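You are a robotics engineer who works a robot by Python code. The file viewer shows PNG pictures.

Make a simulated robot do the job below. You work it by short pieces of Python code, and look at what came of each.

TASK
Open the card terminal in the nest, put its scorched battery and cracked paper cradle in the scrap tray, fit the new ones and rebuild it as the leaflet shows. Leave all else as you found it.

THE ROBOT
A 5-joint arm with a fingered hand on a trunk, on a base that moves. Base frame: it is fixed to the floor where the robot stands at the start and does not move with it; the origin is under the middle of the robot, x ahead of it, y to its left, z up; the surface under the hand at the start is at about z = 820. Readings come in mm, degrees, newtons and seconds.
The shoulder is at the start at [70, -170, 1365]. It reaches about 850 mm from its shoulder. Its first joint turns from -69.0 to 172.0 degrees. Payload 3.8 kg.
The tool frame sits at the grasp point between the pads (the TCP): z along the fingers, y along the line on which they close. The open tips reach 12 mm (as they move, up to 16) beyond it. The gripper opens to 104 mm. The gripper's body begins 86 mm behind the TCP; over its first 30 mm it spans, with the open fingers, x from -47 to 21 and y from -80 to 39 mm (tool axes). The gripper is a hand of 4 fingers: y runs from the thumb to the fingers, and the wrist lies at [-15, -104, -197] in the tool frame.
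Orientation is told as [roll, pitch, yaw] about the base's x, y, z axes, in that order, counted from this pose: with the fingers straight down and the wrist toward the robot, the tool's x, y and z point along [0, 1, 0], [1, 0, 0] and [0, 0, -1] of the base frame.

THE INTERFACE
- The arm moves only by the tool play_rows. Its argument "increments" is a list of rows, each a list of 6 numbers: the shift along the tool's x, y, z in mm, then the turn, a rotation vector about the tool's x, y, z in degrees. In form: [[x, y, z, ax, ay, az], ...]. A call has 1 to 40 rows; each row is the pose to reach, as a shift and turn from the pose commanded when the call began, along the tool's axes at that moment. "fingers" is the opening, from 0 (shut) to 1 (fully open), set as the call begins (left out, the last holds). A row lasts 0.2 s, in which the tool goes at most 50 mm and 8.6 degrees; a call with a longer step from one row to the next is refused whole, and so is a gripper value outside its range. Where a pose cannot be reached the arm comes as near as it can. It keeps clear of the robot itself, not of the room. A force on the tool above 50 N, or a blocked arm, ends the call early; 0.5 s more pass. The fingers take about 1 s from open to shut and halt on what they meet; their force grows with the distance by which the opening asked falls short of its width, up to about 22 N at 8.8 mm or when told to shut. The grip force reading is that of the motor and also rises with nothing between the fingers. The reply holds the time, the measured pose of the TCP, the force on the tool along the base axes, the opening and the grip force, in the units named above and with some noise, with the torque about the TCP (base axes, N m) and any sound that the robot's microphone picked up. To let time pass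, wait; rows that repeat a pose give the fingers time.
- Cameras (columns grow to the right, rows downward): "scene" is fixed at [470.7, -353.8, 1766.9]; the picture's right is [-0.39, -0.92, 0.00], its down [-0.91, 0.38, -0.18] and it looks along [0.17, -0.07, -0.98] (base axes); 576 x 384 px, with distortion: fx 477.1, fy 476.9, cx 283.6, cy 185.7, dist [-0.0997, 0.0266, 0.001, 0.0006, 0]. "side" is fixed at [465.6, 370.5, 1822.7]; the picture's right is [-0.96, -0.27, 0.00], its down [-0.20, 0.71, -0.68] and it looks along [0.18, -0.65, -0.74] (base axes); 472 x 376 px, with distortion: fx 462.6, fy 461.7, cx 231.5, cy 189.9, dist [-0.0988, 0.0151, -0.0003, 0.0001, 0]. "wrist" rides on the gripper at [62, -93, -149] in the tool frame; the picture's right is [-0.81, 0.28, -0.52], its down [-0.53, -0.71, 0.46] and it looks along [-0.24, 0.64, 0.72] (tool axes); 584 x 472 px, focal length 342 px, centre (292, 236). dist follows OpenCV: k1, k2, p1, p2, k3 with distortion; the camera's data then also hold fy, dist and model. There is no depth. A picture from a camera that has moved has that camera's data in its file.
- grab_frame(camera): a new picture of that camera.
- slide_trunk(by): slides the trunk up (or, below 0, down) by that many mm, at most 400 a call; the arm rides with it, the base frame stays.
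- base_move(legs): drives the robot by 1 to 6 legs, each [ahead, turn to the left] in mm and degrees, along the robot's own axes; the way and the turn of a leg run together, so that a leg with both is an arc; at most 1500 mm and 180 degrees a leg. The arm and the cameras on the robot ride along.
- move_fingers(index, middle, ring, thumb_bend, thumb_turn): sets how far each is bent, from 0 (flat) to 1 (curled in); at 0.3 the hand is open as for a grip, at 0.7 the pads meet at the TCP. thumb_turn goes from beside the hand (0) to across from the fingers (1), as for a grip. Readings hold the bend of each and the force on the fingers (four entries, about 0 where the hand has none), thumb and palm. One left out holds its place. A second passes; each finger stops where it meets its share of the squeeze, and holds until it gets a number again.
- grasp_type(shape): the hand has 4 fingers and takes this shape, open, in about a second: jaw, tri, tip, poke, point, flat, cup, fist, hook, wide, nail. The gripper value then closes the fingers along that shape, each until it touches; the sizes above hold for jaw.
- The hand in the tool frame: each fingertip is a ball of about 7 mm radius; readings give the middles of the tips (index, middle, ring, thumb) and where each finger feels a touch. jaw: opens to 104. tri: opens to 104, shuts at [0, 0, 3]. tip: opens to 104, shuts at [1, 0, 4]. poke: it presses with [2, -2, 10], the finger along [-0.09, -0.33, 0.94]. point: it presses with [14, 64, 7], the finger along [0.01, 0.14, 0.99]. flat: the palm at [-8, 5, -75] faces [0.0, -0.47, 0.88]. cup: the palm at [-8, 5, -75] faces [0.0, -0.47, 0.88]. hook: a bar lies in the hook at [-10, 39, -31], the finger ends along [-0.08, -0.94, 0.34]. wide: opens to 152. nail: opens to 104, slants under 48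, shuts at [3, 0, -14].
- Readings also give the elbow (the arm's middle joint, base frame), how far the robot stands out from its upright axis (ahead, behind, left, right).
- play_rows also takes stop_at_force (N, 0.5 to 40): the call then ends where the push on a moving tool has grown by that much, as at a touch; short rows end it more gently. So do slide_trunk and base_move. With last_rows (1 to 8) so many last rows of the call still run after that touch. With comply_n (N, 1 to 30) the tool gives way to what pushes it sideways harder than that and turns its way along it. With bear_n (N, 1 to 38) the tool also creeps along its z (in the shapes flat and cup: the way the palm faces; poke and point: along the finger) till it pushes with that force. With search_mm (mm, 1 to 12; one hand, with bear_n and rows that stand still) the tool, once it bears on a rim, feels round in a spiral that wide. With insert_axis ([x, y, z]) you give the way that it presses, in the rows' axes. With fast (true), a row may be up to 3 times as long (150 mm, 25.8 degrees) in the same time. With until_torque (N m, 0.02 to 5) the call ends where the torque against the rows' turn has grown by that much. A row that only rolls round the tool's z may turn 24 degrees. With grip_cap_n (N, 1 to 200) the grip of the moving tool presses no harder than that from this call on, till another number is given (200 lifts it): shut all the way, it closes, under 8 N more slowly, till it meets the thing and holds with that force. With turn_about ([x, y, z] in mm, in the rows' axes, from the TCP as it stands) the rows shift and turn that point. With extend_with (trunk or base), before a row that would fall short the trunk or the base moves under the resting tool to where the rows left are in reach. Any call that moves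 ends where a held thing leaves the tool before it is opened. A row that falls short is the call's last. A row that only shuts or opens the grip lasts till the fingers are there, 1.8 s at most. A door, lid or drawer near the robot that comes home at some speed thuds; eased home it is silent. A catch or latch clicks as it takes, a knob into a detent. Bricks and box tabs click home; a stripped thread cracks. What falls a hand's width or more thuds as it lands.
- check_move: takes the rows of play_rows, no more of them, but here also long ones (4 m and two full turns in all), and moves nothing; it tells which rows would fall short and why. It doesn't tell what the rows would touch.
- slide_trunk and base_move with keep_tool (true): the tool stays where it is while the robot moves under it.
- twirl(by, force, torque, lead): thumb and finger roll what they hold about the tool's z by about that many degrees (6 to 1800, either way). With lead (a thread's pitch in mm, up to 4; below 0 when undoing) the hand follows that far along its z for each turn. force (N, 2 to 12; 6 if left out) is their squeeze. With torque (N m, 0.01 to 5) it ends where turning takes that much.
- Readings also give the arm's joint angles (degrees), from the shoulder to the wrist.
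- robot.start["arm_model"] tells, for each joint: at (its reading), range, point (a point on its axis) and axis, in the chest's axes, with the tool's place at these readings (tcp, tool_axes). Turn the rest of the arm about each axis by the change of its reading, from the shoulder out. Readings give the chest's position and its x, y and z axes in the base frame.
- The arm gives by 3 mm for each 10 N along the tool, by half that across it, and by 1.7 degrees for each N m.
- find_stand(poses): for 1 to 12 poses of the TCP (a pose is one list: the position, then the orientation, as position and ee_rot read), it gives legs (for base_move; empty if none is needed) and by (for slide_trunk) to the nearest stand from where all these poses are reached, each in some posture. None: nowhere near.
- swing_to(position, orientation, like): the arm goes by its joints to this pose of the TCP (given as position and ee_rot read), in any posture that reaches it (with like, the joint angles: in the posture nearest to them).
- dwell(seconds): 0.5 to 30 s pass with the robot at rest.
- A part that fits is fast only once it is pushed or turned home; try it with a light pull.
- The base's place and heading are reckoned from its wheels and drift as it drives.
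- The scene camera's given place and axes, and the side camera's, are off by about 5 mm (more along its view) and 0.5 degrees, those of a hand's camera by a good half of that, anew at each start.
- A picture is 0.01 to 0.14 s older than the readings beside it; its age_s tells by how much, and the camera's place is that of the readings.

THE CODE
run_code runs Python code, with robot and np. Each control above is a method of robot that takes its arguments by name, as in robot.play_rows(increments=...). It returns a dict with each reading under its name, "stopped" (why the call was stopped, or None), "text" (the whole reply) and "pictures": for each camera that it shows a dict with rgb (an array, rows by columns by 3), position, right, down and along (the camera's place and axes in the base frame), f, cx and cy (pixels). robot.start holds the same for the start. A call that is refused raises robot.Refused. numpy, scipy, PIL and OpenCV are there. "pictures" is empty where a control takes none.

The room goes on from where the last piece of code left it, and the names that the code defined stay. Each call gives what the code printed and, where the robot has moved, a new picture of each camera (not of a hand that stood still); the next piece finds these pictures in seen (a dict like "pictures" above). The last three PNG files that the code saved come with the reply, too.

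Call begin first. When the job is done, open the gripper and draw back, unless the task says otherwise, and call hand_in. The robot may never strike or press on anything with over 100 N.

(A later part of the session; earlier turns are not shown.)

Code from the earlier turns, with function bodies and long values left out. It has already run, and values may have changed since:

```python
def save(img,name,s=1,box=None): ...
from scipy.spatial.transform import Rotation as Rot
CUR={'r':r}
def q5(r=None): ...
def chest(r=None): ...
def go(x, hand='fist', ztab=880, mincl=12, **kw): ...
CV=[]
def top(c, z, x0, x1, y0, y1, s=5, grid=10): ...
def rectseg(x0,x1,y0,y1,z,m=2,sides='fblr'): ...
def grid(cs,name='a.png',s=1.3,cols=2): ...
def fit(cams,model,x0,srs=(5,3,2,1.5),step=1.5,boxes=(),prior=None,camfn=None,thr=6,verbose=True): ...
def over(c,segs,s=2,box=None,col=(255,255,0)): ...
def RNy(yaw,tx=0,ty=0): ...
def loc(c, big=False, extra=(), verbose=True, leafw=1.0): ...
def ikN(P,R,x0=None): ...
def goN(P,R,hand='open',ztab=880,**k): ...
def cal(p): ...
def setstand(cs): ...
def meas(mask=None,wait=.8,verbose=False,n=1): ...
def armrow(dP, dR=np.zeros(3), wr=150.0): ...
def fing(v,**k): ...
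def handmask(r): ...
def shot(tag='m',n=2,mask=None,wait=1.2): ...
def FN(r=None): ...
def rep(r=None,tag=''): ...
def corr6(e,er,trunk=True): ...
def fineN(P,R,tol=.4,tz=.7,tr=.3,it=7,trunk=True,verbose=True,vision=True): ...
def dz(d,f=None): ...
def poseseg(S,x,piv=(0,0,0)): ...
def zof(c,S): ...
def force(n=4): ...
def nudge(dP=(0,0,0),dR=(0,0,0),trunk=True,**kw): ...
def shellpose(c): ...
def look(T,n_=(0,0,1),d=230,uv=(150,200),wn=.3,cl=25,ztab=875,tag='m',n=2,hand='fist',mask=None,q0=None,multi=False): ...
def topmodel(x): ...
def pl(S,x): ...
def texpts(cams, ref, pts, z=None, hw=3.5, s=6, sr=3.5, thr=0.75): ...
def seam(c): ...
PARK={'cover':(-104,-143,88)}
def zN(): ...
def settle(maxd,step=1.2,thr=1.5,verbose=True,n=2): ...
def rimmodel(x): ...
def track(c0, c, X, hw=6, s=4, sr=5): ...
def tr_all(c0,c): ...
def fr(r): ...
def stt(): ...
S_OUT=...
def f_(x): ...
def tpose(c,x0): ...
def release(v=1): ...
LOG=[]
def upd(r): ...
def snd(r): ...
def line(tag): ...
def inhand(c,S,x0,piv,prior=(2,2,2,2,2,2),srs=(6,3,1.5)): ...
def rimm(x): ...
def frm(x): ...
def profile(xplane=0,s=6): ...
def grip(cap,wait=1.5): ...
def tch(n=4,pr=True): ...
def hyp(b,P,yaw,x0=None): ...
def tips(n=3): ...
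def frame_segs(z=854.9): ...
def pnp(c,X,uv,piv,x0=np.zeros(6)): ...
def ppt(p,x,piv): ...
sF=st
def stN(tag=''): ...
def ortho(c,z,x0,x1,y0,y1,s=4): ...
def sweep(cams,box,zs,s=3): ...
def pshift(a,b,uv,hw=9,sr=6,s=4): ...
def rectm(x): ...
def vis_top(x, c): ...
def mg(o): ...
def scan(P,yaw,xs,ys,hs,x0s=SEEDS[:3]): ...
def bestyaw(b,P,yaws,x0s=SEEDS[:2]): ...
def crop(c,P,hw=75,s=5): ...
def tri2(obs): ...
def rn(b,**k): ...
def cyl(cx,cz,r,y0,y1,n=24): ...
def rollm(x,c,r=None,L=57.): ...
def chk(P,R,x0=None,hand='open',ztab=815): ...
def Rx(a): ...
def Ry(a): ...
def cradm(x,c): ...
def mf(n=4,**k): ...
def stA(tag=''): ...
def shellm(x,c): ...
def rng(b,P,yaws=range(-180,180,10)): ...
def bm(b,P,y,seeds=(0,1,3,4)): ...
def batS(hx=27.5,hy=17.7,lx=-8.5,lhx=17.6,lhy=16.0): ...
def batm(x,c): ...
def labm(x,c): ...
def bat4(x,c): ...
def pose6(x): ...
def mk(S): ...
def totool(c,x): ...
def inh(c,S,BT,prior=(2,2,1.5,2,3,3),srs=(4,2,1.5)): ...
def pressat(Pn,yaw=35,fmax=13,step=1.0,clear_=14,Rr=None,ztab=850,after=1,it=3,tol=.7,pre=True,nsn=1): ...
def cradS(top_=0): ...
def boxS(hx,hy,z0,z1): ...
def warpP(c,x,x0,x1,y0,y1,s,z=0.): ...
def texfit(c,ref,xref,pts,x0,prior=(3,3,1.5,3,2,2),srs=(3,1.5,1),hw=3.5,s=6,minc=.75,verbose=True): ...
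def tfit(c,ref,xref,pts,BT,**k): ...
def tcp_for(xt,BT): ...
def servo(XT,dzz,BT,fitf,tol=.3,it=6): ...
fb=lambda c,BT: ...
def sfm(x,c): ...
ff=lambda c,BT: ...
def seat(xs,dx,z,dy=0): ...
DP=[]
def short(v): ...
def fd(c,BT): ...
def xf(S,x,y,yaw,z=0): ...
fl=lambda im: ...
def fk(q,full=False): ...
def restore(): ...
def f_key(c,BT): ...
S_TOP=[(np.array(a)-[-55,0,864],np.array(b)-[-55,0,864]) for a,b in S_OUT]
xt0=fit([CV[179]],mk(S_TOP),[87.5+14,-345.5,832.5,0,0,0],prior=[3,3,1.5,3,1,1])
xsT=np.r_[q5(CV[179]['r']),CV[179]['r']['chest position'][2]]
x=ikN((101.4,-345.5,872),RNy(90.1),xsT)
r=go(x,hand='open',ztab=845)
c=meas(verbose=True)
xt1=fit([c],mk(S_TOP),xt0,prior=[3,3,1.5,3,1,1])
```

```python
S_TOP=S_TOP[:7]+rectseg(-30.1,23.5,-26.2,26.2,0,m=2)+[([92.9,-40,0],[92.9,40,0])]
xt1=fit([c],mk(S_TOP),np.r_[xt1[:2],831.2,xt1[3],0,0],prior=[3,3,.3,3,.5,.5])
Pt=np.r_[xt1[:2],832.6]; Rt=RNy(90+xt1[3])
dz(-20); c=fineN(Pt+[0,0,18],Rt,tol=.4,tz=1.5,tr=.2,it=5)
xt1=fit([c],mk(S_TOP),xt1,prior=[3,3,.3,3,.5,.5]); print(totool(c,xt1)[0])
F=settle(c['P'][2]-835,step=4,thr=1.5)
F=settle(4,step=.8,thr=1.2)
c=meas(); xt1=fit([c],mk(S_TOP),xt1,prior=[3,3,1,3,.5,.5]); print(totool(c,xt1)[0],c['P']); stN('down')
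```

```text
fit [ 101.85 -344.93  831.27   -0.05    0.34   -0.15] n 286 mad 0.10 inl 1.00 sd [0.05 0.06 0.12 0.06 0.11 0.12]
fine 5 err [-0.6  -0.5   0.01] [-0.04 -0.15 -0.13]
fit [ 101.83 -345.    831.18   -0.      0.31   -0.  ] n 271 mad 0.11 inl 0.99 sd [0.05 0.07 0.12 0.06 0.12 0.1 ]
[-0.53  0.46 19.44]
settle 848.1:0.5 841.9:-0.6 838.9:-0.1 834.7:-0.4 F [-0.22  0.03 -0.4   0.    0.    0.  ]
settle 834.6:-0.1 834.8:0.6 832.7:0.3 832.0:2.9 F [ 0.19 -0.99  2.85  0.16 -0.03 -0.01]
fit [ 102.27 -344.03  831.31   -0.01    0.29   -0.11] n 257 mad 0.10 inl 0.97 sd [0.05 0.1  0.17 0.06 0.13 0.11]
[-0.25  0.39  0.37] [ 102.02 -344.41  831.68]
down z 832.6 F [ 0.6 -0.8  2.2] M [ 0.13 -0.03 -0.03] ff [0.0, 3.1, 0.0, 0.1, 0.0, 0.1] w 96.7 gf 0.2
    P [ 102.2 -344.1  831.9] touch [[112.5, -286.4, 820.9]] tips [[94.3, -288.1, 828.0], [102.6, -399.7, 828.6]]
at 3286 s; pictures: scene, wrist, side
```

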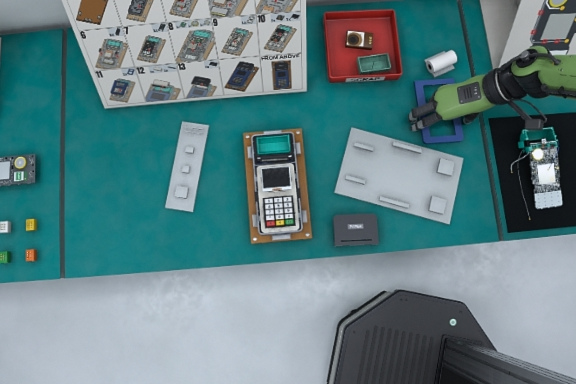

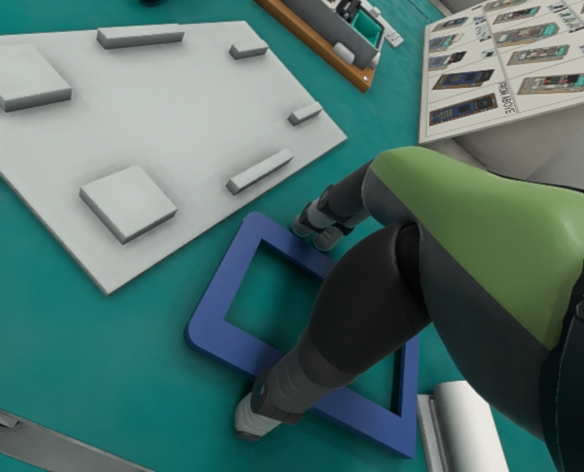

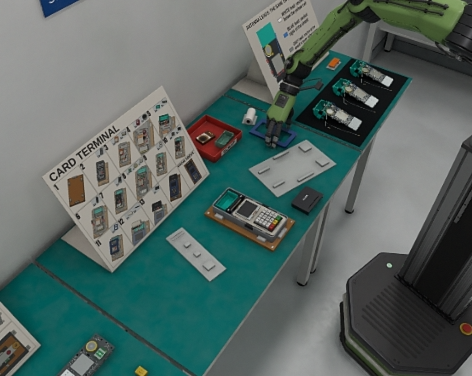

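```python
dz(1.0); sF('eased'); grip(14); tch(2)
c=meas(); x=fit([c],mk(S_TOP),xt1,prior=[3,3,1,3,1,1]); BT=totool(c,x); print(BT[0],c['P'])
dz(5); sF('up'); c=meas(); x=inh(c,S_TOP,BT); BT=totool(c,x); print(BT[0],c['P'])
upd(robot.dwell(seconds=2)); c=meas(); x=inh(c,S_TOP,BT); BT=totool(c,x); print(BT[0],c['P'])
save(over(c,mk(S_TOP)(x,c),2),'a.png')
```

```text
eased z 832.8 F [ 0.1 -0.2 -0.1] M [-0.02 -0.   -0.  ] ff [0.1, 0.0, 0.0, 0.0, 0.0, 0.0] w 95.6 gf 0.0
grip w 79.8 13.7 [7.2, 7.8, 0.0, 0.0, 14.7, 0.1] tips [[7.2, 46.4, 3.1], [-8.6, 47.0, 4.4], [-25.5, -5.7, -64.1], [-0.2, -46.0, 3.0]] touch [[7.8, 43.3, 4.3], [-8.7, 42.9, 3.7], None, [0.2, -41.1, 2.7]] F [0.25 0.19 1.  ]
   idx tip [ 7.2 46.4  3.1] touch [ 8.  43.2  4.2] d [ 0.8 -3.1  1.1] f 7.1
   mid tip [-8.6 47.   4.4] touch [-8.4 42.8  4. ] d [ 0.2 -4.2 -0.5] f 7.8
   thb tip [ -0.2 -46.    3. ] touch [  0.6 -41.1   3. ] d [0.8 4.9 0. ] f 14.7
   w 79.8 gf 14.2 z 832.8 F [-0.5  0.3 -0.1]
fit [ 102.21 -343.34  831.06   -0.2     0.44   -0.05] n 246 mad 0.10 inl 0.99 sd [0.06 0.11 0.2  0.07 0.16 0.13]
[0.39 0.69 1.04] [ 102.61 -344.03  832.1 ]
up z 838.0 F [-0.4 -0.6  0.1] M [ 0.    0.01 -0.02] ff [7.2, 7.5, 0.1, 0.0, 14.7, 0.1] w 79.8 gf 14.1
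fit [ 101.5  -343.64  836.33   -0.32    0.38    0.63] n 242 mad 0.12 inl 0.99 sd [0.06 0.13 0.23 0.07 0.18 0.14]
[0.41 0.68 1.07] [ 101.91 -344.32  837.4 ]
fit [ 101.54 -343.75  836.16    0.11    0.32    1.59] n 239 mad 0.12 inl 0.99 sd [0.07 0.13 0.23 0.07 0.19 0.14]
[0.36 0.58 1.24] [ 101.91 -344.33  837.4 ]
at 3297 s; pictures: scene, wrist, side, a.png
```

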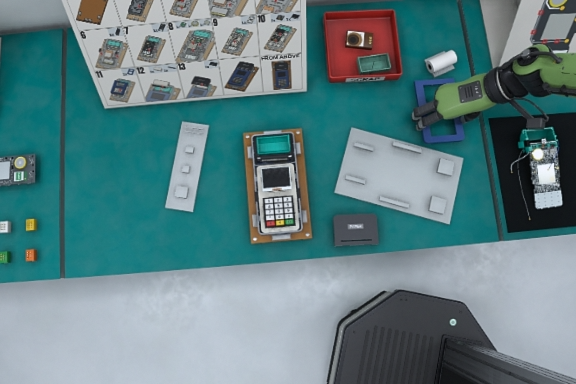

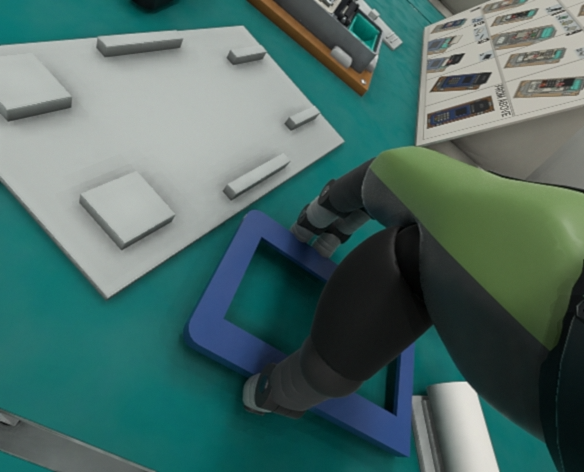

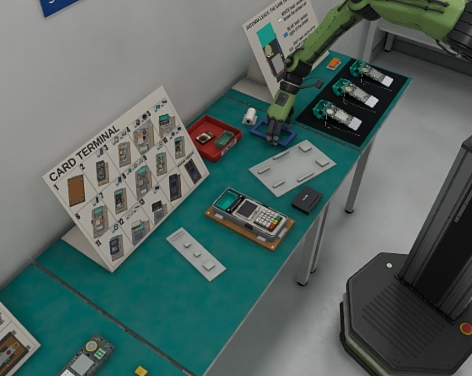

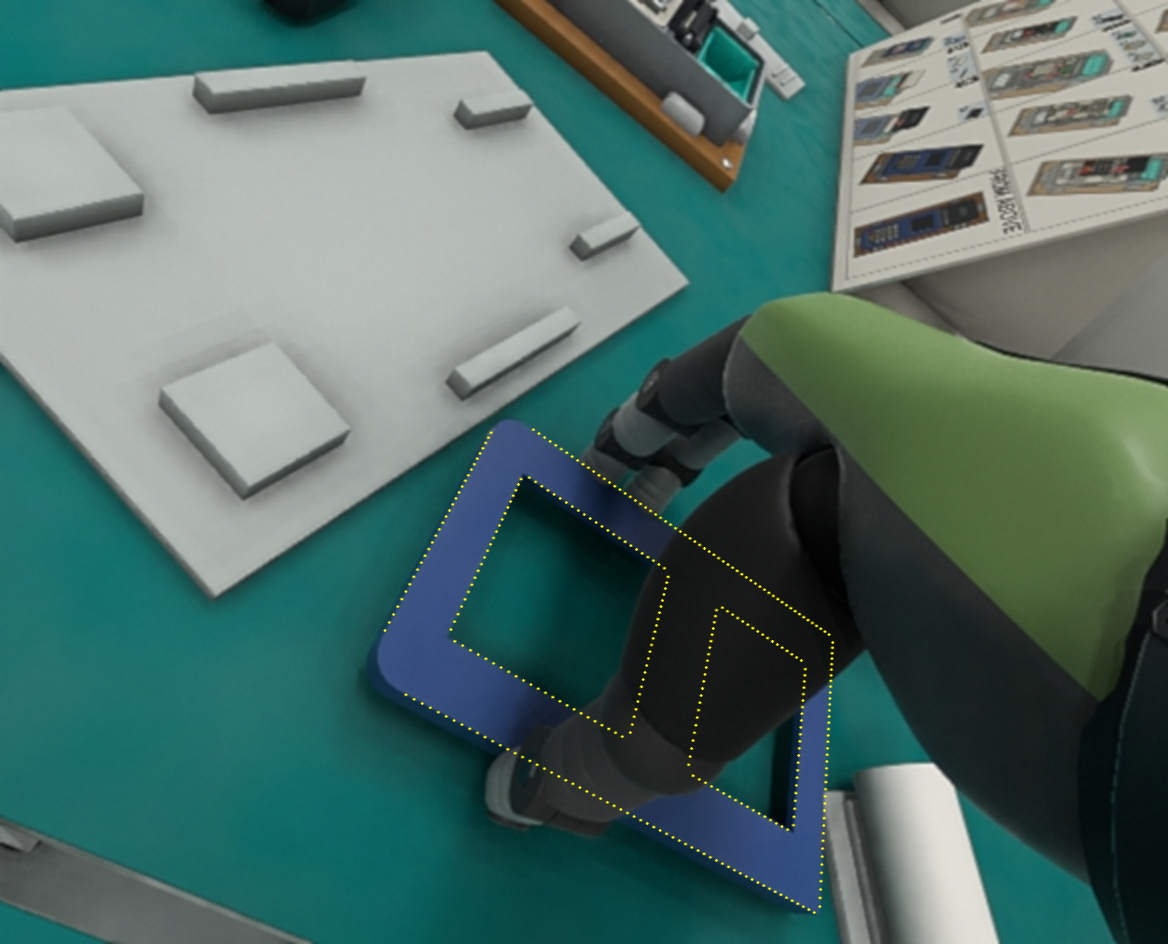

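```python
for i in range(2):
    upd(robot.dwell(seconds=1)); c=meas(); x=inh(c,S_TOP,BT); BT=totool(c,x); print(c['r']['time'],BT[0],c['P'])
for i in (173,174,175,176,177):
    cc=CV[i]; xx=fit([cc],mk(S_TOP),np.r_[cc['P']+[14,0,0],0,0,0],prior=[3,3,2,3,3,3])
```

```text
fit [ 101.49 -343.78  836.18    0.07    0.31    1.62] n 240 mad 0.12 inl 0.98 sd [0.07 0.13 0.23 0.08 0.19 0.14]
3298.7 [0.41 0.55 1.21] [ 101.9  -344.33  837.39]
fit [ 100.98 -343.88  836.14   -0.63    0.33    1.73] n 243 mad 0.12 inl 0.98 sd [0.06 0.13 0.22 0.07 0.18 0.14]
3300.5 [0.92 0.46 1.25] [ 101.9  -344.34  837.39]
fit [-54.03   0.07 876.64  -0.84  -2.75  -0.18] n 190 mad 0.17 inl 0.91 sd [0.14 0.23 0.4  0.13 0.34 0.22]
fit [-53.93  -1.13 911.06   0.71   0.87   2.76] n 206 mad 0.12 inl 0.83 sd [0.09 0.13 0.23 0.08 0.19 0.12]
fit [  99.5  -341.56  923.92   -0.46   -1.18    0.68] n 195 mad 0.17 inl 0.83 sd [0.13 0.2  0.36 0.09 0.28 0.16]
fit [ 100.35 -342.64  869.26   -0.51   -2.37    1.54] n 210 mad 0.12 inl 0.91 sd [0.1  0.16 0.3  0.07 0.24 0.14]
fit [ 100.1  -343.09  868.74   -0.59   -2.55    1.05] n 199 mad 0.13 inl 0.93 sd [0.11 0.17 0.32 0.07 0.25 0.14]
at 3301 s; pictures: scene, wrist, side
```

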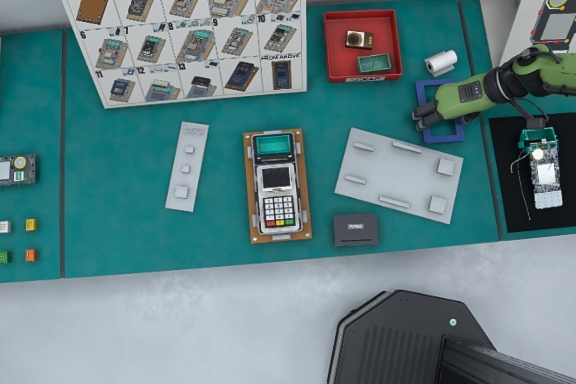

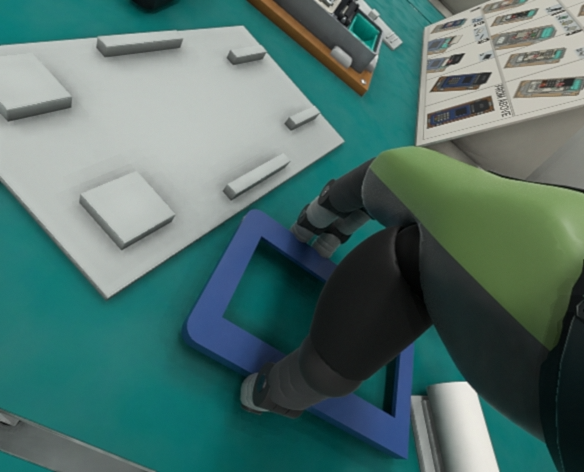

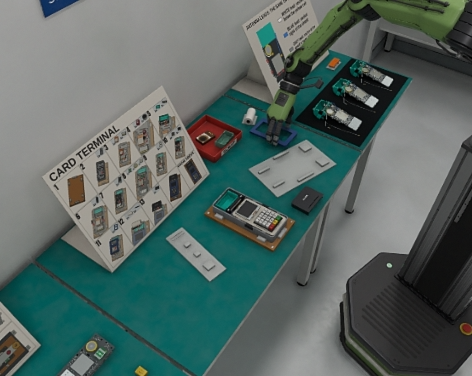

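```python
dz(52)
XT=np.array([-55.3,0.5,864,0.1,0,0])
P_,R_=tcp_for(XT+[0,0,25,0,0,0],BT); print(P_,Rot.from_matrix(R_@RNy(0).T).as_euler('ZYX',degrees=True))
x0=np.r_[q5(),chest()[0][2]]; W=[]
for px,py in ((60,-270),(10,-180),(-30,-90),(P_[0],P_[1])):
    Pw=np.array([px,py,892.]); x=ikN(Pw,R_,x0); print(chk(Pw,R_,x0,ztab=850)); x0=x; W.append(x)
for x in W:
    r=go(x,hand='open',ztab=850,mm=14,deg=3); print(r['stopped'],r['width'],r['finger forces'])
    if r['stopped'] or r['width']<75: break
c=meas(verbose=True); x=inh(c,S_TOP,BT); BT=totool(c,x); print(BT[0], c['P'])
save(over(c,mk(S_TOP)(x,c),2),'a.png')
```

```text
[-54.42   0.06 890.28] [90.61  0.42 -1.82]
([-56.0, 79.3, 83.6, 15.3, 64.1, 1386.7], 10.0, [28.9, 'table'])
([-54.3, 89.9, 99.9, -1.2, 74.8, 1345.1], 11.7, [28.9, 'table'])
([-51.4, 108.4, 110.2, -11.0, 93.5, 1275.6], 14.6, [28.9, 'table'])
([-46.8, 130.2, 110.0, -8.5, 115.7, 1193.6], 16.8, [28.9, 'table'])
None 78.6 [6.0, 7.1, 0.0, 0.0, 13.1, 0.0]
None 79.2 [6.6, 6.9, 0.1, 0.0, 13.6, 0.0]
None 77.1 [6.7, 7.0, 0.0, 0.1, 13.6, 0.0]
None 77.1 [6.7, 7.0, 0.1, 0.1, 13.7, 0.0]
loc [ 0.22 -0.27 -0.08 -0.   -0.   -0.03] edges 98 mad 0.12 leaf 0 mad 0.00 sd [0.12 0.1  0.34]
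fit [-54.09  -0.13 888.87   0.4   -0.53   2.2 ] n 219 mad 0.16 inl 0.93 sd [0.08 0.14 0.26 0.08 0.21 0.16]
[ 0.34 -0.03  0.69] [-53.77  -0.09 889.57]
at 3316 s; pictures: scene, wrist, side, a.png
```

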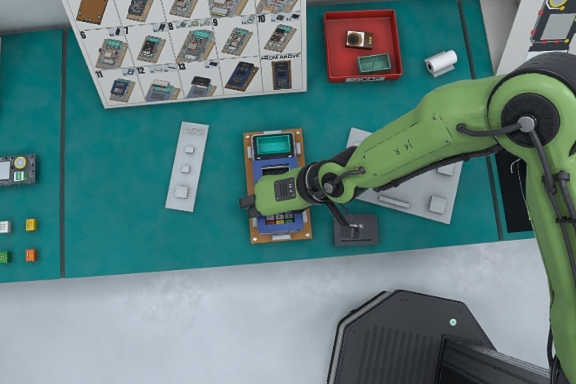

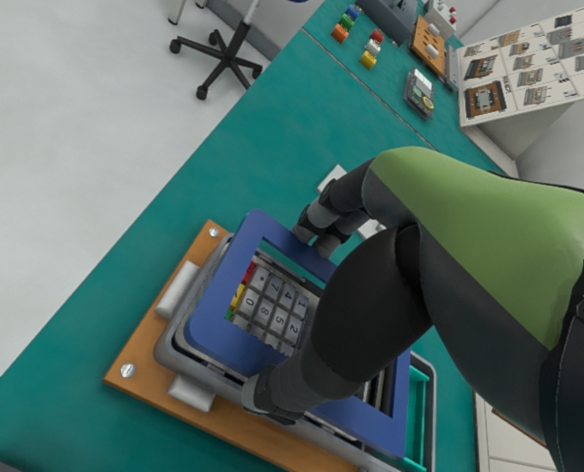

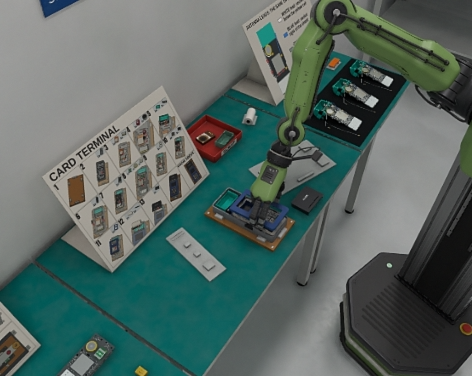

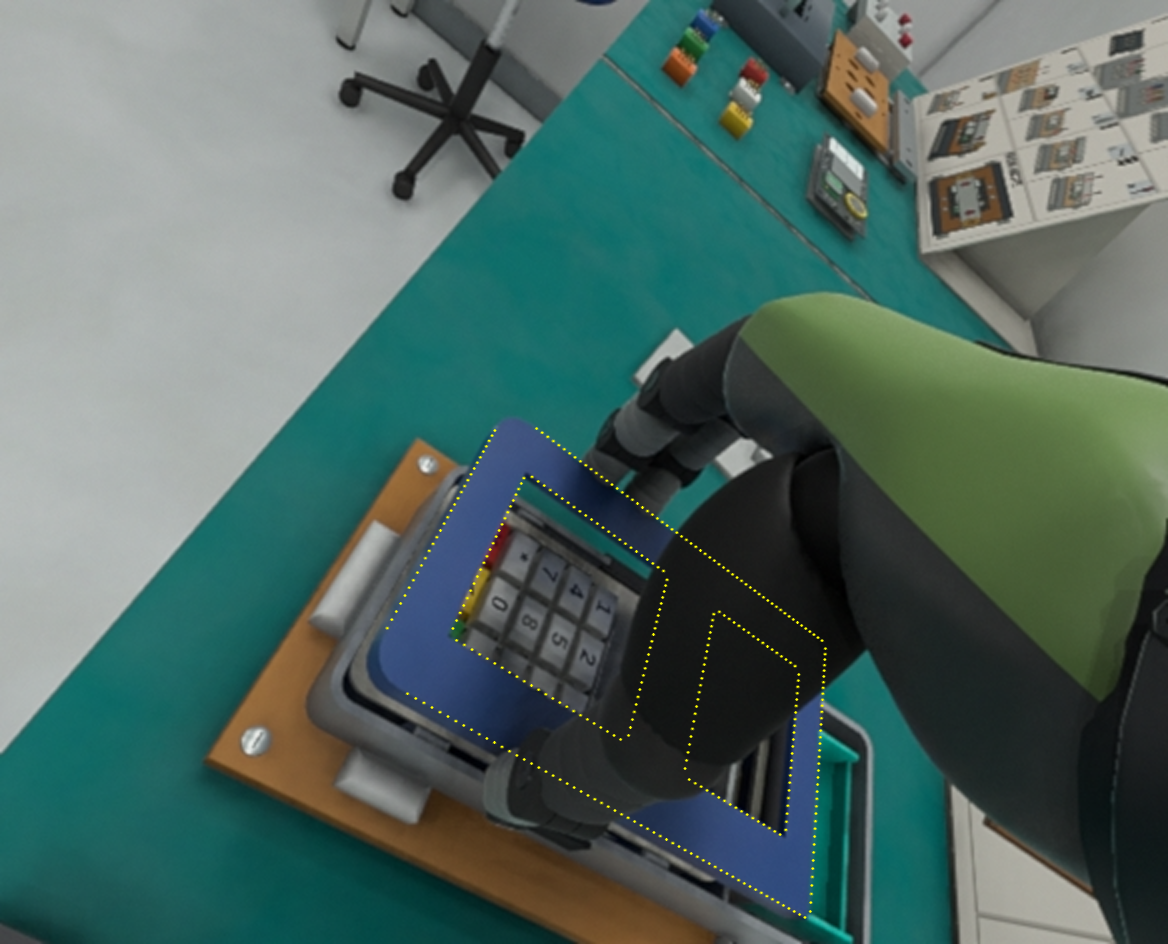

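```python
XT=np.array([-55.0,0.4,864,0.1,0,0])
def f_top(c,BT): return inh(c,S_TOP,BT,prior=(1.5,1.5,1,2,3,3))
c,x=servo(XT,15,BT,f_top,tol=.4,it=3); BT=totool(c,x)
c,x=servo(XT,7,BT,f_top,tol=.3,it=4); BT=totool(c,x); sF('hover')
def shell_vis(x,c):
    S=[([-88,-42.1,855.8],[90,-42.1,855.8]),([45,-39.4,855.8],[88,-39.4,855.8]),([-98.1,-30,855.8],[-98.1,30,855.8]),([98.1,-32,855.8],[98.1,25,855.8]),([95.4,-30,855.8],[95.4,25,855.8])]
    return xf(S,*x)
xsh=fit([c],shell_vis,[-.3,.5,.1],prior=[1,1,.5])
save(over(c,mk(S_TOP)(x,c)+shell_vis(xsh,c),3,(90,190,450,472)),'a.png')
```

```text
fine 3 err [0.61 0.6  0.16] [-0.17 -0.25  0.34]
fit [-54.17   0.93 879.07   0.64   0.15  -0.91] n 223 mad 0.16 inl 0.92 sd [0.08 0.14 0.23 0.1  0.23 0.14]
   in hand [ 0.13 -0.1   0.8 ] err [ 0.83  0.53 15.07  0.54  0.15 -0.91]
fine 2 err [-0.16  0.21  0.06] [-0.   -0.03 -0.01]
fit [-55.61   0.99 870.97  -0.1    0.04  -1.14] n 233 mad 0.15 inl 0.94 sd [0.09 0.15 0.24 0.09 0.22 0.16]
   in hand [0.58 0.29 0.86] err [-0.61  0.59  6.97 -0.2   0.04 -1.14]
hover z 871.6 F [-0.  -0.2  0.3] M [ 0.01 -0.01  0.02] ff [7.5, 6.7, 0.0, 0.0, 14.3, 0.1] w 76.1 gf 13.4
fit [-0.41  0.85  0.06] n 174 mad 0.11 inl 0.63 sd [0.05 0.03 0.04]
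at 3331 s; pictures: scene, wrist, side, a.png
```

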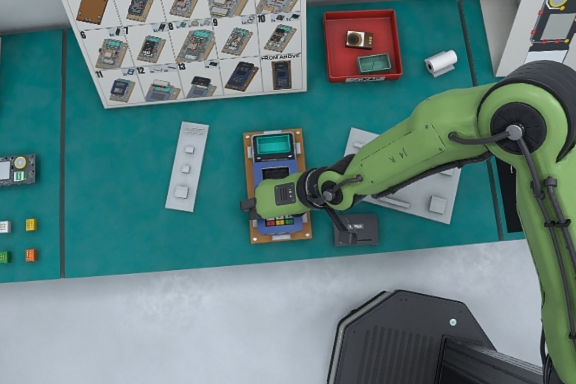

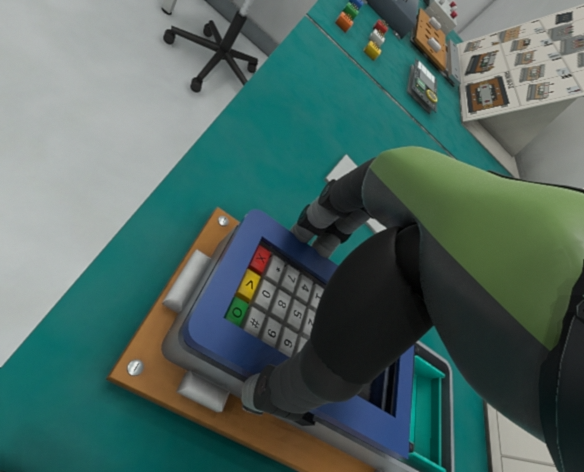

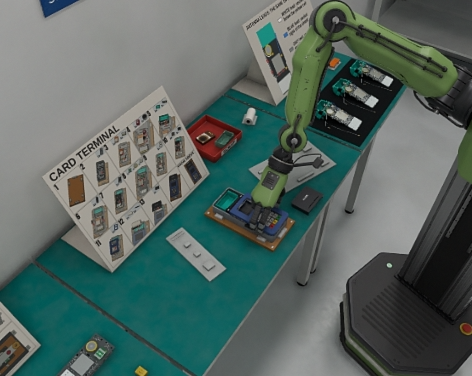

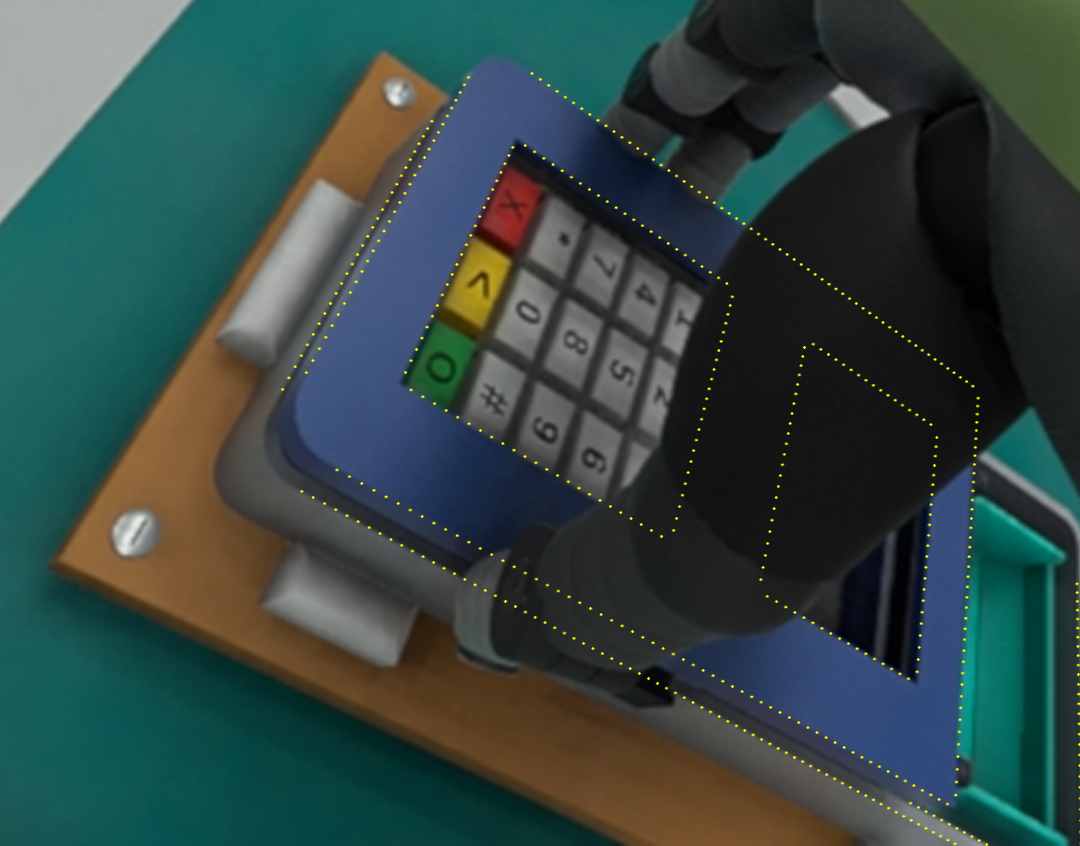

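```python
n0=len(LOG)
nudge((0.45,-0.15,0),trunk=False)
for i in range(8):
    dz(-1.3); F=force(1); c=meas(wait=.5); x=inh(c,S_TOP,BT,prior=(1.5,1.5,1,2,3,3)); BT=totool(c,x); print('   P',np.round(c['P'],2),'F',np.round(F[:3],1),'inhand',np.round(BT[0],2),CUR['r']['finger forces'],LOG[n0:])
    if F[2]>2.5 or x[2]<864: break
save(over(c,mk(S_TOP)(x,c),3,(90,190,450,472)),'a.png')
```

```text
fit [-54.42   0.2  869.98   0.72   0.17  -1.37] n 237 mad 0.16 inl 0.96 sd [0.08 0.15 0.24 0.09 0.22 0.17]
   P [-54.51  -0.07 870.95] F [ 0.5 -0.2 -0.5] inhand [-0.04  0.28  0.98] [6.5, 7.2, 0.0, 0.0, 13.7, 0.0] []
fit [-54.71   0.86 867.49   0.33   0.17  -1.4 ] n 240 mad 0.13 inl 0.97 sd [0.08 0.13 0.22 0.07 0.19 0.14]
   P [-54.55   0.6  868.51] F [ 0.1  0.3 -0.1] inhand [0.21 0.25 1.01] [6.6, 7.1, 0.0, 0.1, 13.7, 0.1] []
fit [-55.65   0.54 866.48  -0.39  -0.06  -1.57] n 236 mad 0.12 inl 0.92 sd [0.08 0.12 0.22 0.07 0.19 0.14]
   P [-55.22   0.42 867.38] F [-0.4  0.2 -0.6] inhand [0.48 0.12 0.88] [6.6, 7.2, 0.0, 0.1, 13.6, 0.0] []
fit [-54.6    0.21 866.13   0.7   -0.07  -0.67] n 235 mad 0.15 inl 0.94 sd [0.09 0.15 0.26 0.09 0.23 0.16]
   P [-54.97  -0.1  867.1 ] F [-0.7  0.5 -1.5] inhand [-0.31  0.32  0.99] [6.7, 6.8, 0.0, 0.1, 13.6, 0.0] []
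fit [-54.4    1.03 863.18  -0.12  -0.45  -0.53] n 233 mad 0.10 inl 0.97 sd [0.08 0.12 0.22 0.07 0.2  0.13]
   P [-54.7    0.7  865.24] F [-0.2 -0.9  0.9] inhand [-0.18  0.34  2.07] [6.6, 6.8, 0.1, 0.1, 13.7, 0.0] []
at 3339 s; pictures: scene, wrist, side, a.png
```

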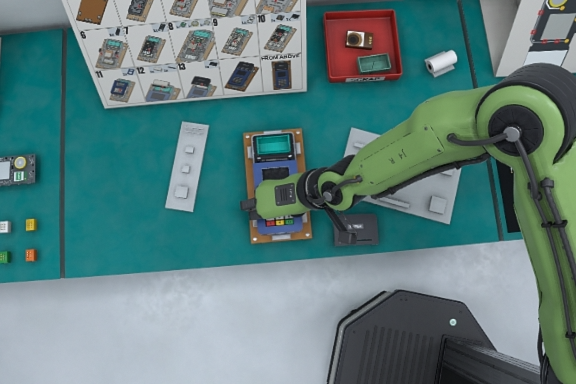

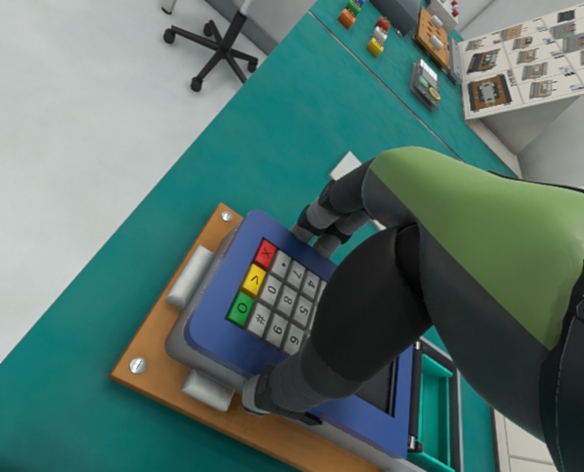

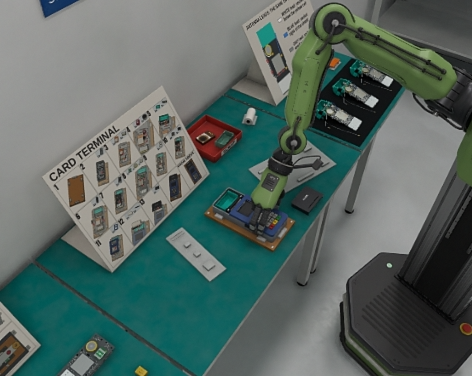

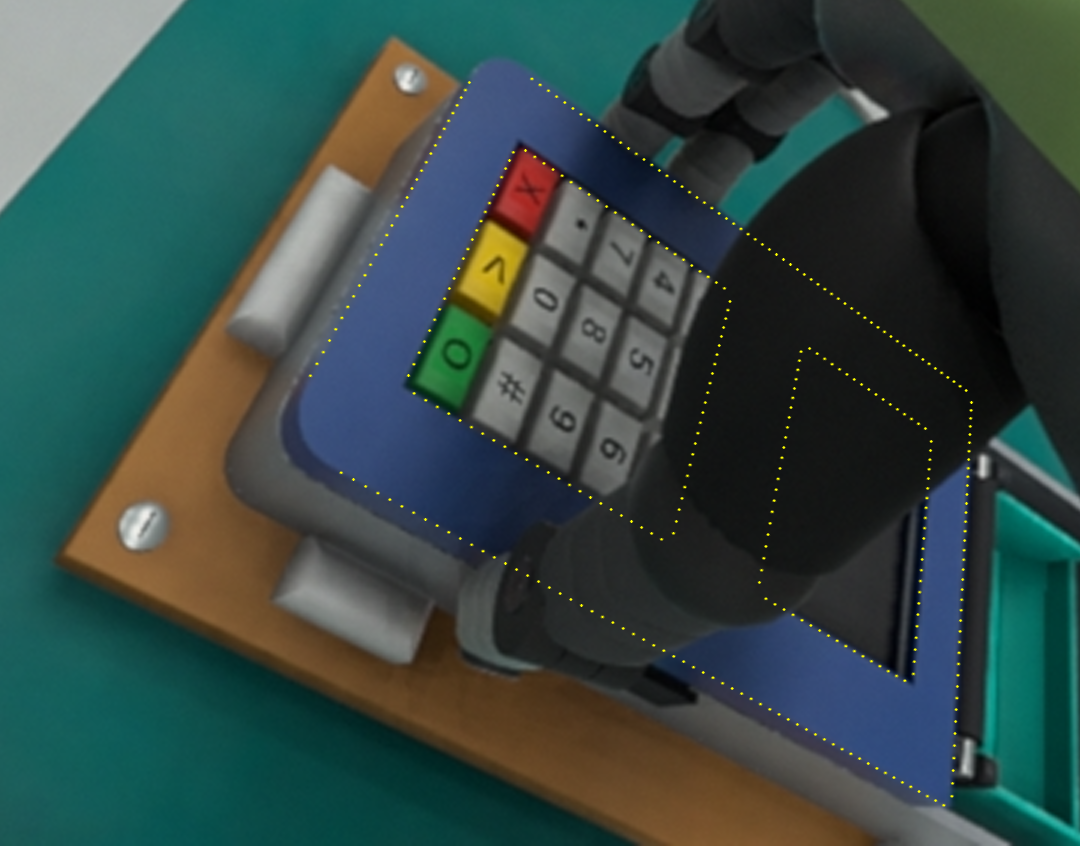

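```python
n0=len(LOG)
for i in range(7):
    dz(-0.8); F=force(1); c=meas(wait=.5); x=inh(c,S_TOP,BT,prior=(1.5,1.5,1,2,3,3)); BT=totool(c,x); print('   P',np.round(c['P'],2),'F',np.round(F[:3],1),'inhand',np.round(BT[0],2),CUR['r']['finger forces'],LOG[n0:])
    if F[2]>8 or len(LOG)>n0: break
save(over(c,mk(S_TOP)(x,c),3,(90,190,450,472)),'a.png')
```

```text
fit [-54.32   1.17 862.83  -0.17  -0.35  -0.64] n 234 mad 0.11 inl 0.97 sd [0.08 0.12 0.22 0.06 0.19 0.12]
   P [-54.7    0.73 865.05] F [ 0.1 -0.1  0.2] inhand [-0.25  0.45  2.23] [6.8, 6.7, 0.0, 0.1, 14.1, 0.0] []
fit [-54.2    1.06 862.78  -0.17  -0.35  -0.69] n 235 mad 0.11 inl 0.97 sd [0.08 0.12 0.22 0.06 0.18 0.12]
   P [-54.62   0.56 864.69] F [ 0.1 -0.3  2.3] inhand [-0.31  0.52  1.93] [6.7, 6.8, 0.0, 0.0, 13.7, 0.0] []
  NOTE {'heard': 'snap'}
fit [-54.66   0.88 862.87  -0.23  -0.17  -0.74] n 240 mad 0.13 inl 0.95 sd [0.09 0.12 0.22 0.07 0.17 0.12]
   P [-54.97   0.69 863.82] F [ 0.  -1.6  5.4] inhand [-0.25  0.19  0.97] [6.2, 6.4, 0.0, 0.0, 14.8, 0.0] [(3342.7, {'heard': 'snap'})]
at 3344 s; pictures: scene, wrist, side, a.png
```

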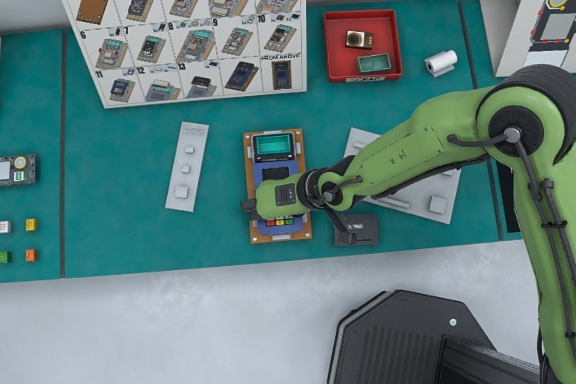

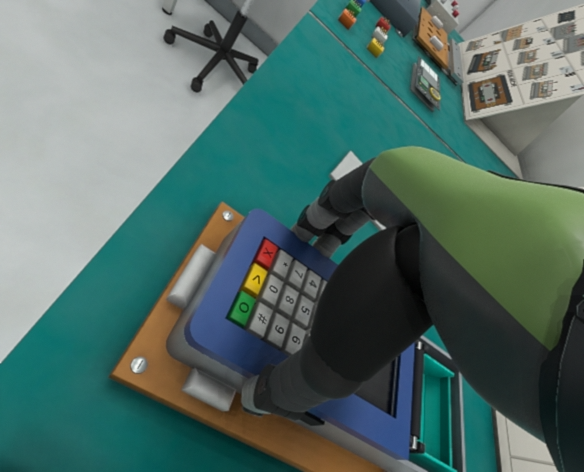

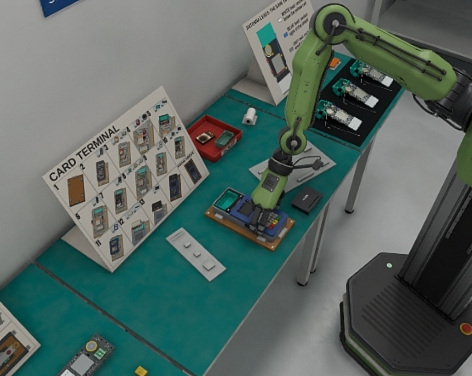

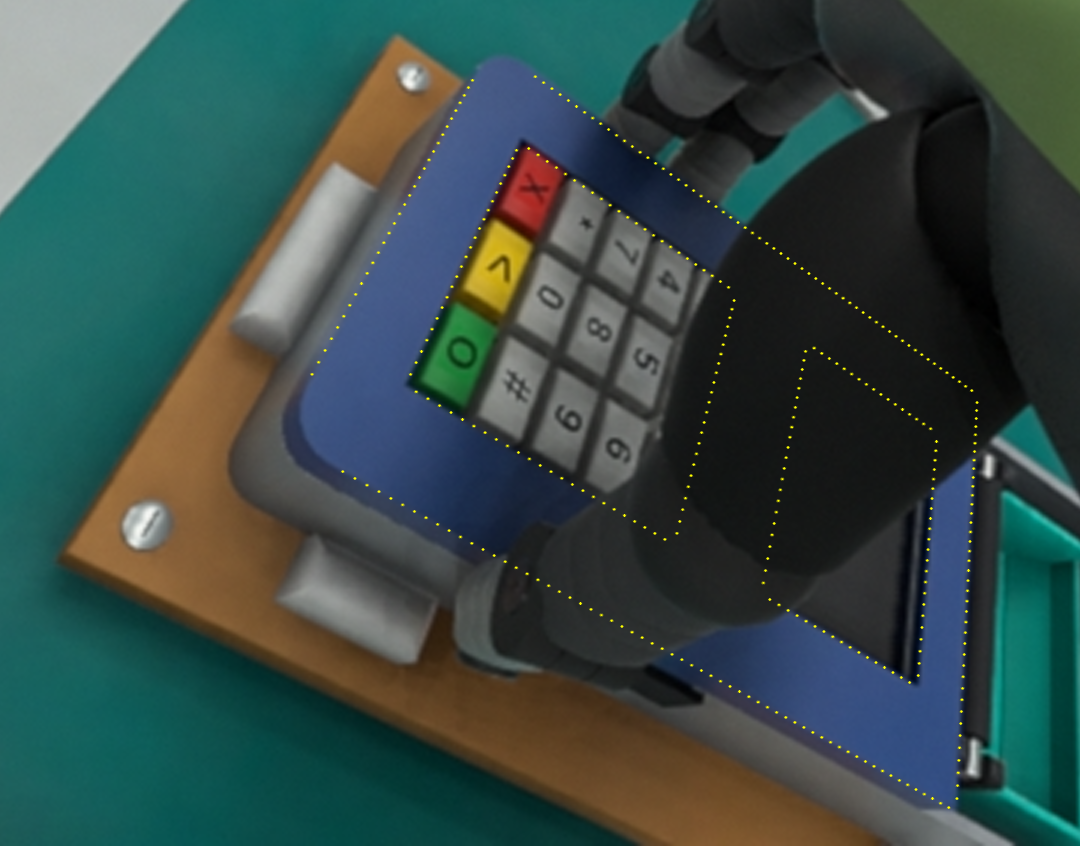

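```python
n0=len(LOG)
dz(-0.8); sF('more'); dz(1.5); sF('eased'); release(0.95); dz(45); print(LOG[n0:])
upd(robot.grasp_type(shape='fist'))
TS1=[loc(look((-25,0,862),n_=(0,0,1),d=215,uv=(150,230),ztab=876))]
x=fit(TS1,mk(S_TOP),[-55,0.5,864,0,0,0],prior=[3,3,2,3,2,2])
save(top(TS1[0],864,-105,105,-50,50,6),'a.png')
```

```text
more z 863.0 F [-0.3 -1.8  5.5] M [ 0.04 -0.01  0.  ] ff [6.4, 6.5, 0.0, 0.0, 14.8, 0.1] w 79.4 gf 13.7
eased z 863.2 F [ 0.1 -1.7  2.2] M [0.   0.01 0.  ] ff [6.7, 6.5, 0.1, 0.0, 14.5, 0.1] w 79.4 gf 14.0
released w 97.1 [0.0, 0.1, 0.0, 0.0, 0.0, 0.0] []
[]
look [ -62.    143.     69.65   34.75  104.39 1204.19] [ 0.   -0.22  0.   -1.24  5.79  0.59] [31.4, 'table']
loc [ 0.27  0.25 -0.29 -0.01 -0.   -0.05] edges 185 mad 0.10 leaf 4 mad 0.45 sd [0.16 0.08 0.16]
fit [-55.36   0.32 864.22   0.     0.04  -0.5 ] n 479 mad 0.15 inl 0.89 sd [0.06 0.04 0.08 0.04 0.17 0.18]
at 3355 s; pictures: scene, wrist, side, a.png
```

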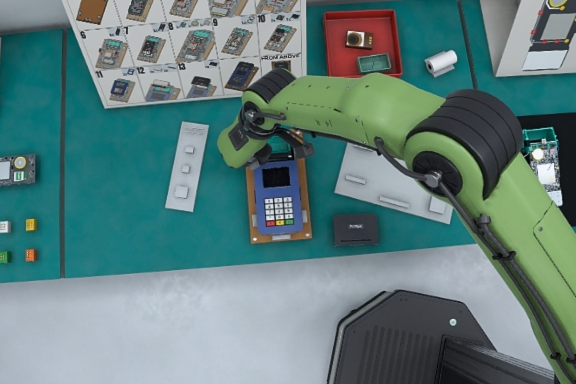

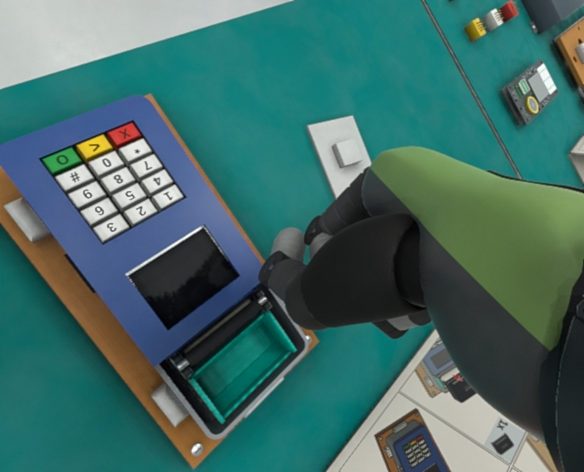

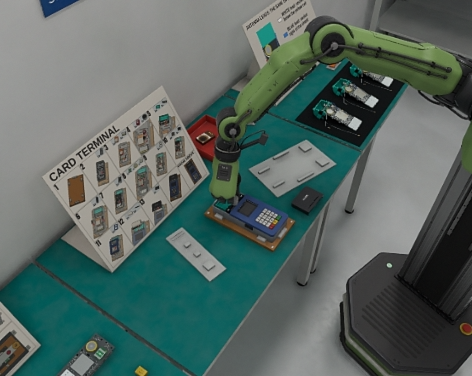

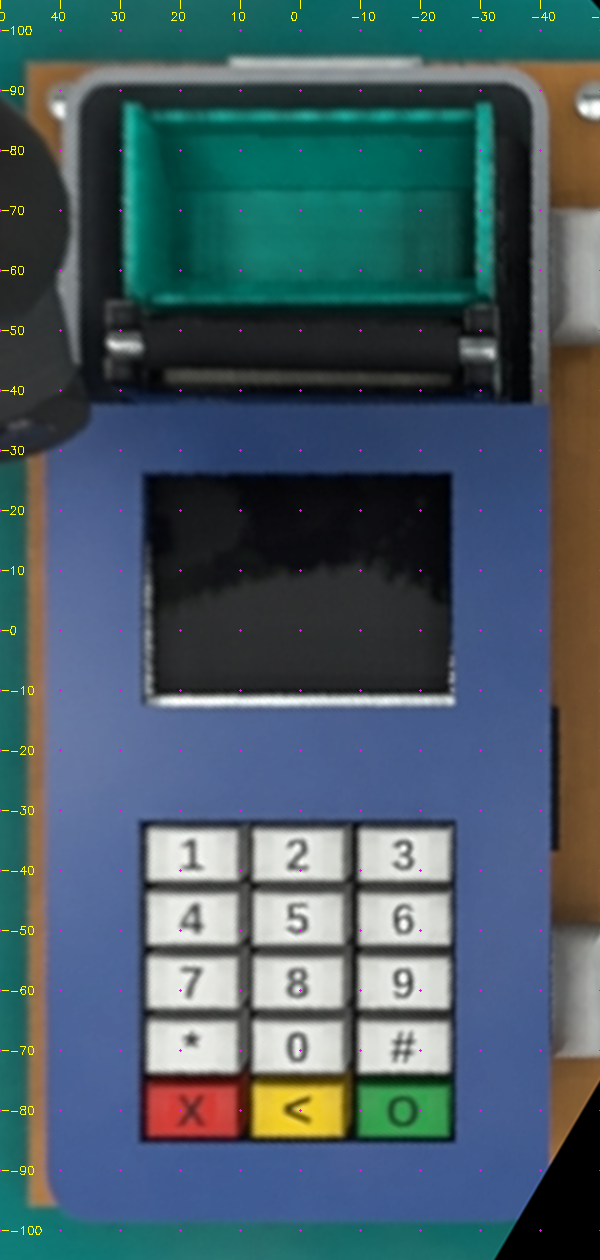

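```python
for i in (104,105,106,107,108,130):
    cc=CV[i]; print(i,np.round(cc['P']),cc['r']['shape']); 
    try: xx=fit([cc],mk(S_TOP),[-55,0,864,0,0,0],prior=[3,3,2,3,2,2])
    except Exception as e: print(e)
pr=PARK['roll']
for k in ('c_seat','c_air','c_park'):
    r=pr[k]['r']; print(k,r['shape'],r['fingertips'],r['width'],r.get('touch'),r['finger forces'],q5(r),r['chest position'])
grid([pr['c_seat'],pr['c_air'],pr['c_park'],CV[106]],'a.png',1.4)
```

```text
104 [-104. -143.  874.] tri
fit [-54.85   0.39 864.15   0.06  -0.03   0.26] n 56 mad 0.04 inl 1.00 sd [0.39 1.18 0.7  0.5  0.8  0.75]
105 [ 32.  58. 901.] fist
fit [-53.92   0.43 865.02  -0.57   0.64  -0.4 ] n 397 mad 0.31 inl 0.77 sd [0.08 0.07 0.16 0.06 0.22 0.11]
106 [142. -35. 876.] fist
fit [-54.74  -0.04 864.31  -0.12  -0.19  -0.27] n 154 mad 0.08 inl 0.99 sd [0.03 0.37 0.47 0.07 0.17 0.24]
107 [113.  14. 925.] fist
fit [-55.07   0.14 864.24  -0.03  -0.02  -0.24] n 218 mad 0.10 inl 0.92 sd [0.04 0.15 0.32 0.09 0.1  0.19]
108 [  3.  -0. 931.] tri
fit [-54.14   0.68 863.78   0.06   0.79   0.24] n 454 mad 0.15 inl 0.92 sd [0.05 0.08 0.21 0.07 0.15 0.17]
130 [-69.  -0. 904.] tri
fit [-55.27  -1.55 865.68   0.32   1.06   0.6 ] n 235 mad 0.13 inl 0.95 sd [0.12 0.15 0.37 0.07 0.29 0.22]
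c_seat tip [[-0.1, 30.3, 3.9], [-9.8, -2.3, -57.2], [-25.7, -4.8, -64.4], [-0.5, -32.1, 3.5]] 47.7 [[0.6, 27.7, 4.2], None, None, [0.1, -30.2, 6.4]] [4.4, 0.0, 0.0, 0.0, 7.6, 0.0] [-51.1 103.9  85.8   6.1 101.6] [43.5, -656.9, 1241.4]
c_air tip [[-0.1, 30.3, 3.9], [-9.8, -2.3, -57.2], [-25.7, -4.8, -64.4], [-0.5, -32.1, 3.5]] 47.6 [[-0.1, 28.4, 4.4], None, None, [-0.4, -29.3, 3.1]] [4.6, 0.0, 0.0, 0.0, 4.7, 0.1] [-50.9 103.4  85.9   6.  101.2] [45.0, -657.4, 1286.9]
c_park tip [[0.6, 30.9, 3.8], [-9.8, -2.3, -57.2], [-25.7, -4.8, -64.4], [-0.5, -32.1, 3.5]] 47.6 [[0.6, 28.8, 4.3], None, None, [0.6, -27.7, 2.8]] [5.0, 0.0, 0.1, 0.0, 4.4, 0.0] [-57.8  73.9  25.1  79.8  54.4] [42.9, -656.4, 1240.2]
at 3355 s; pictures: a.png
```

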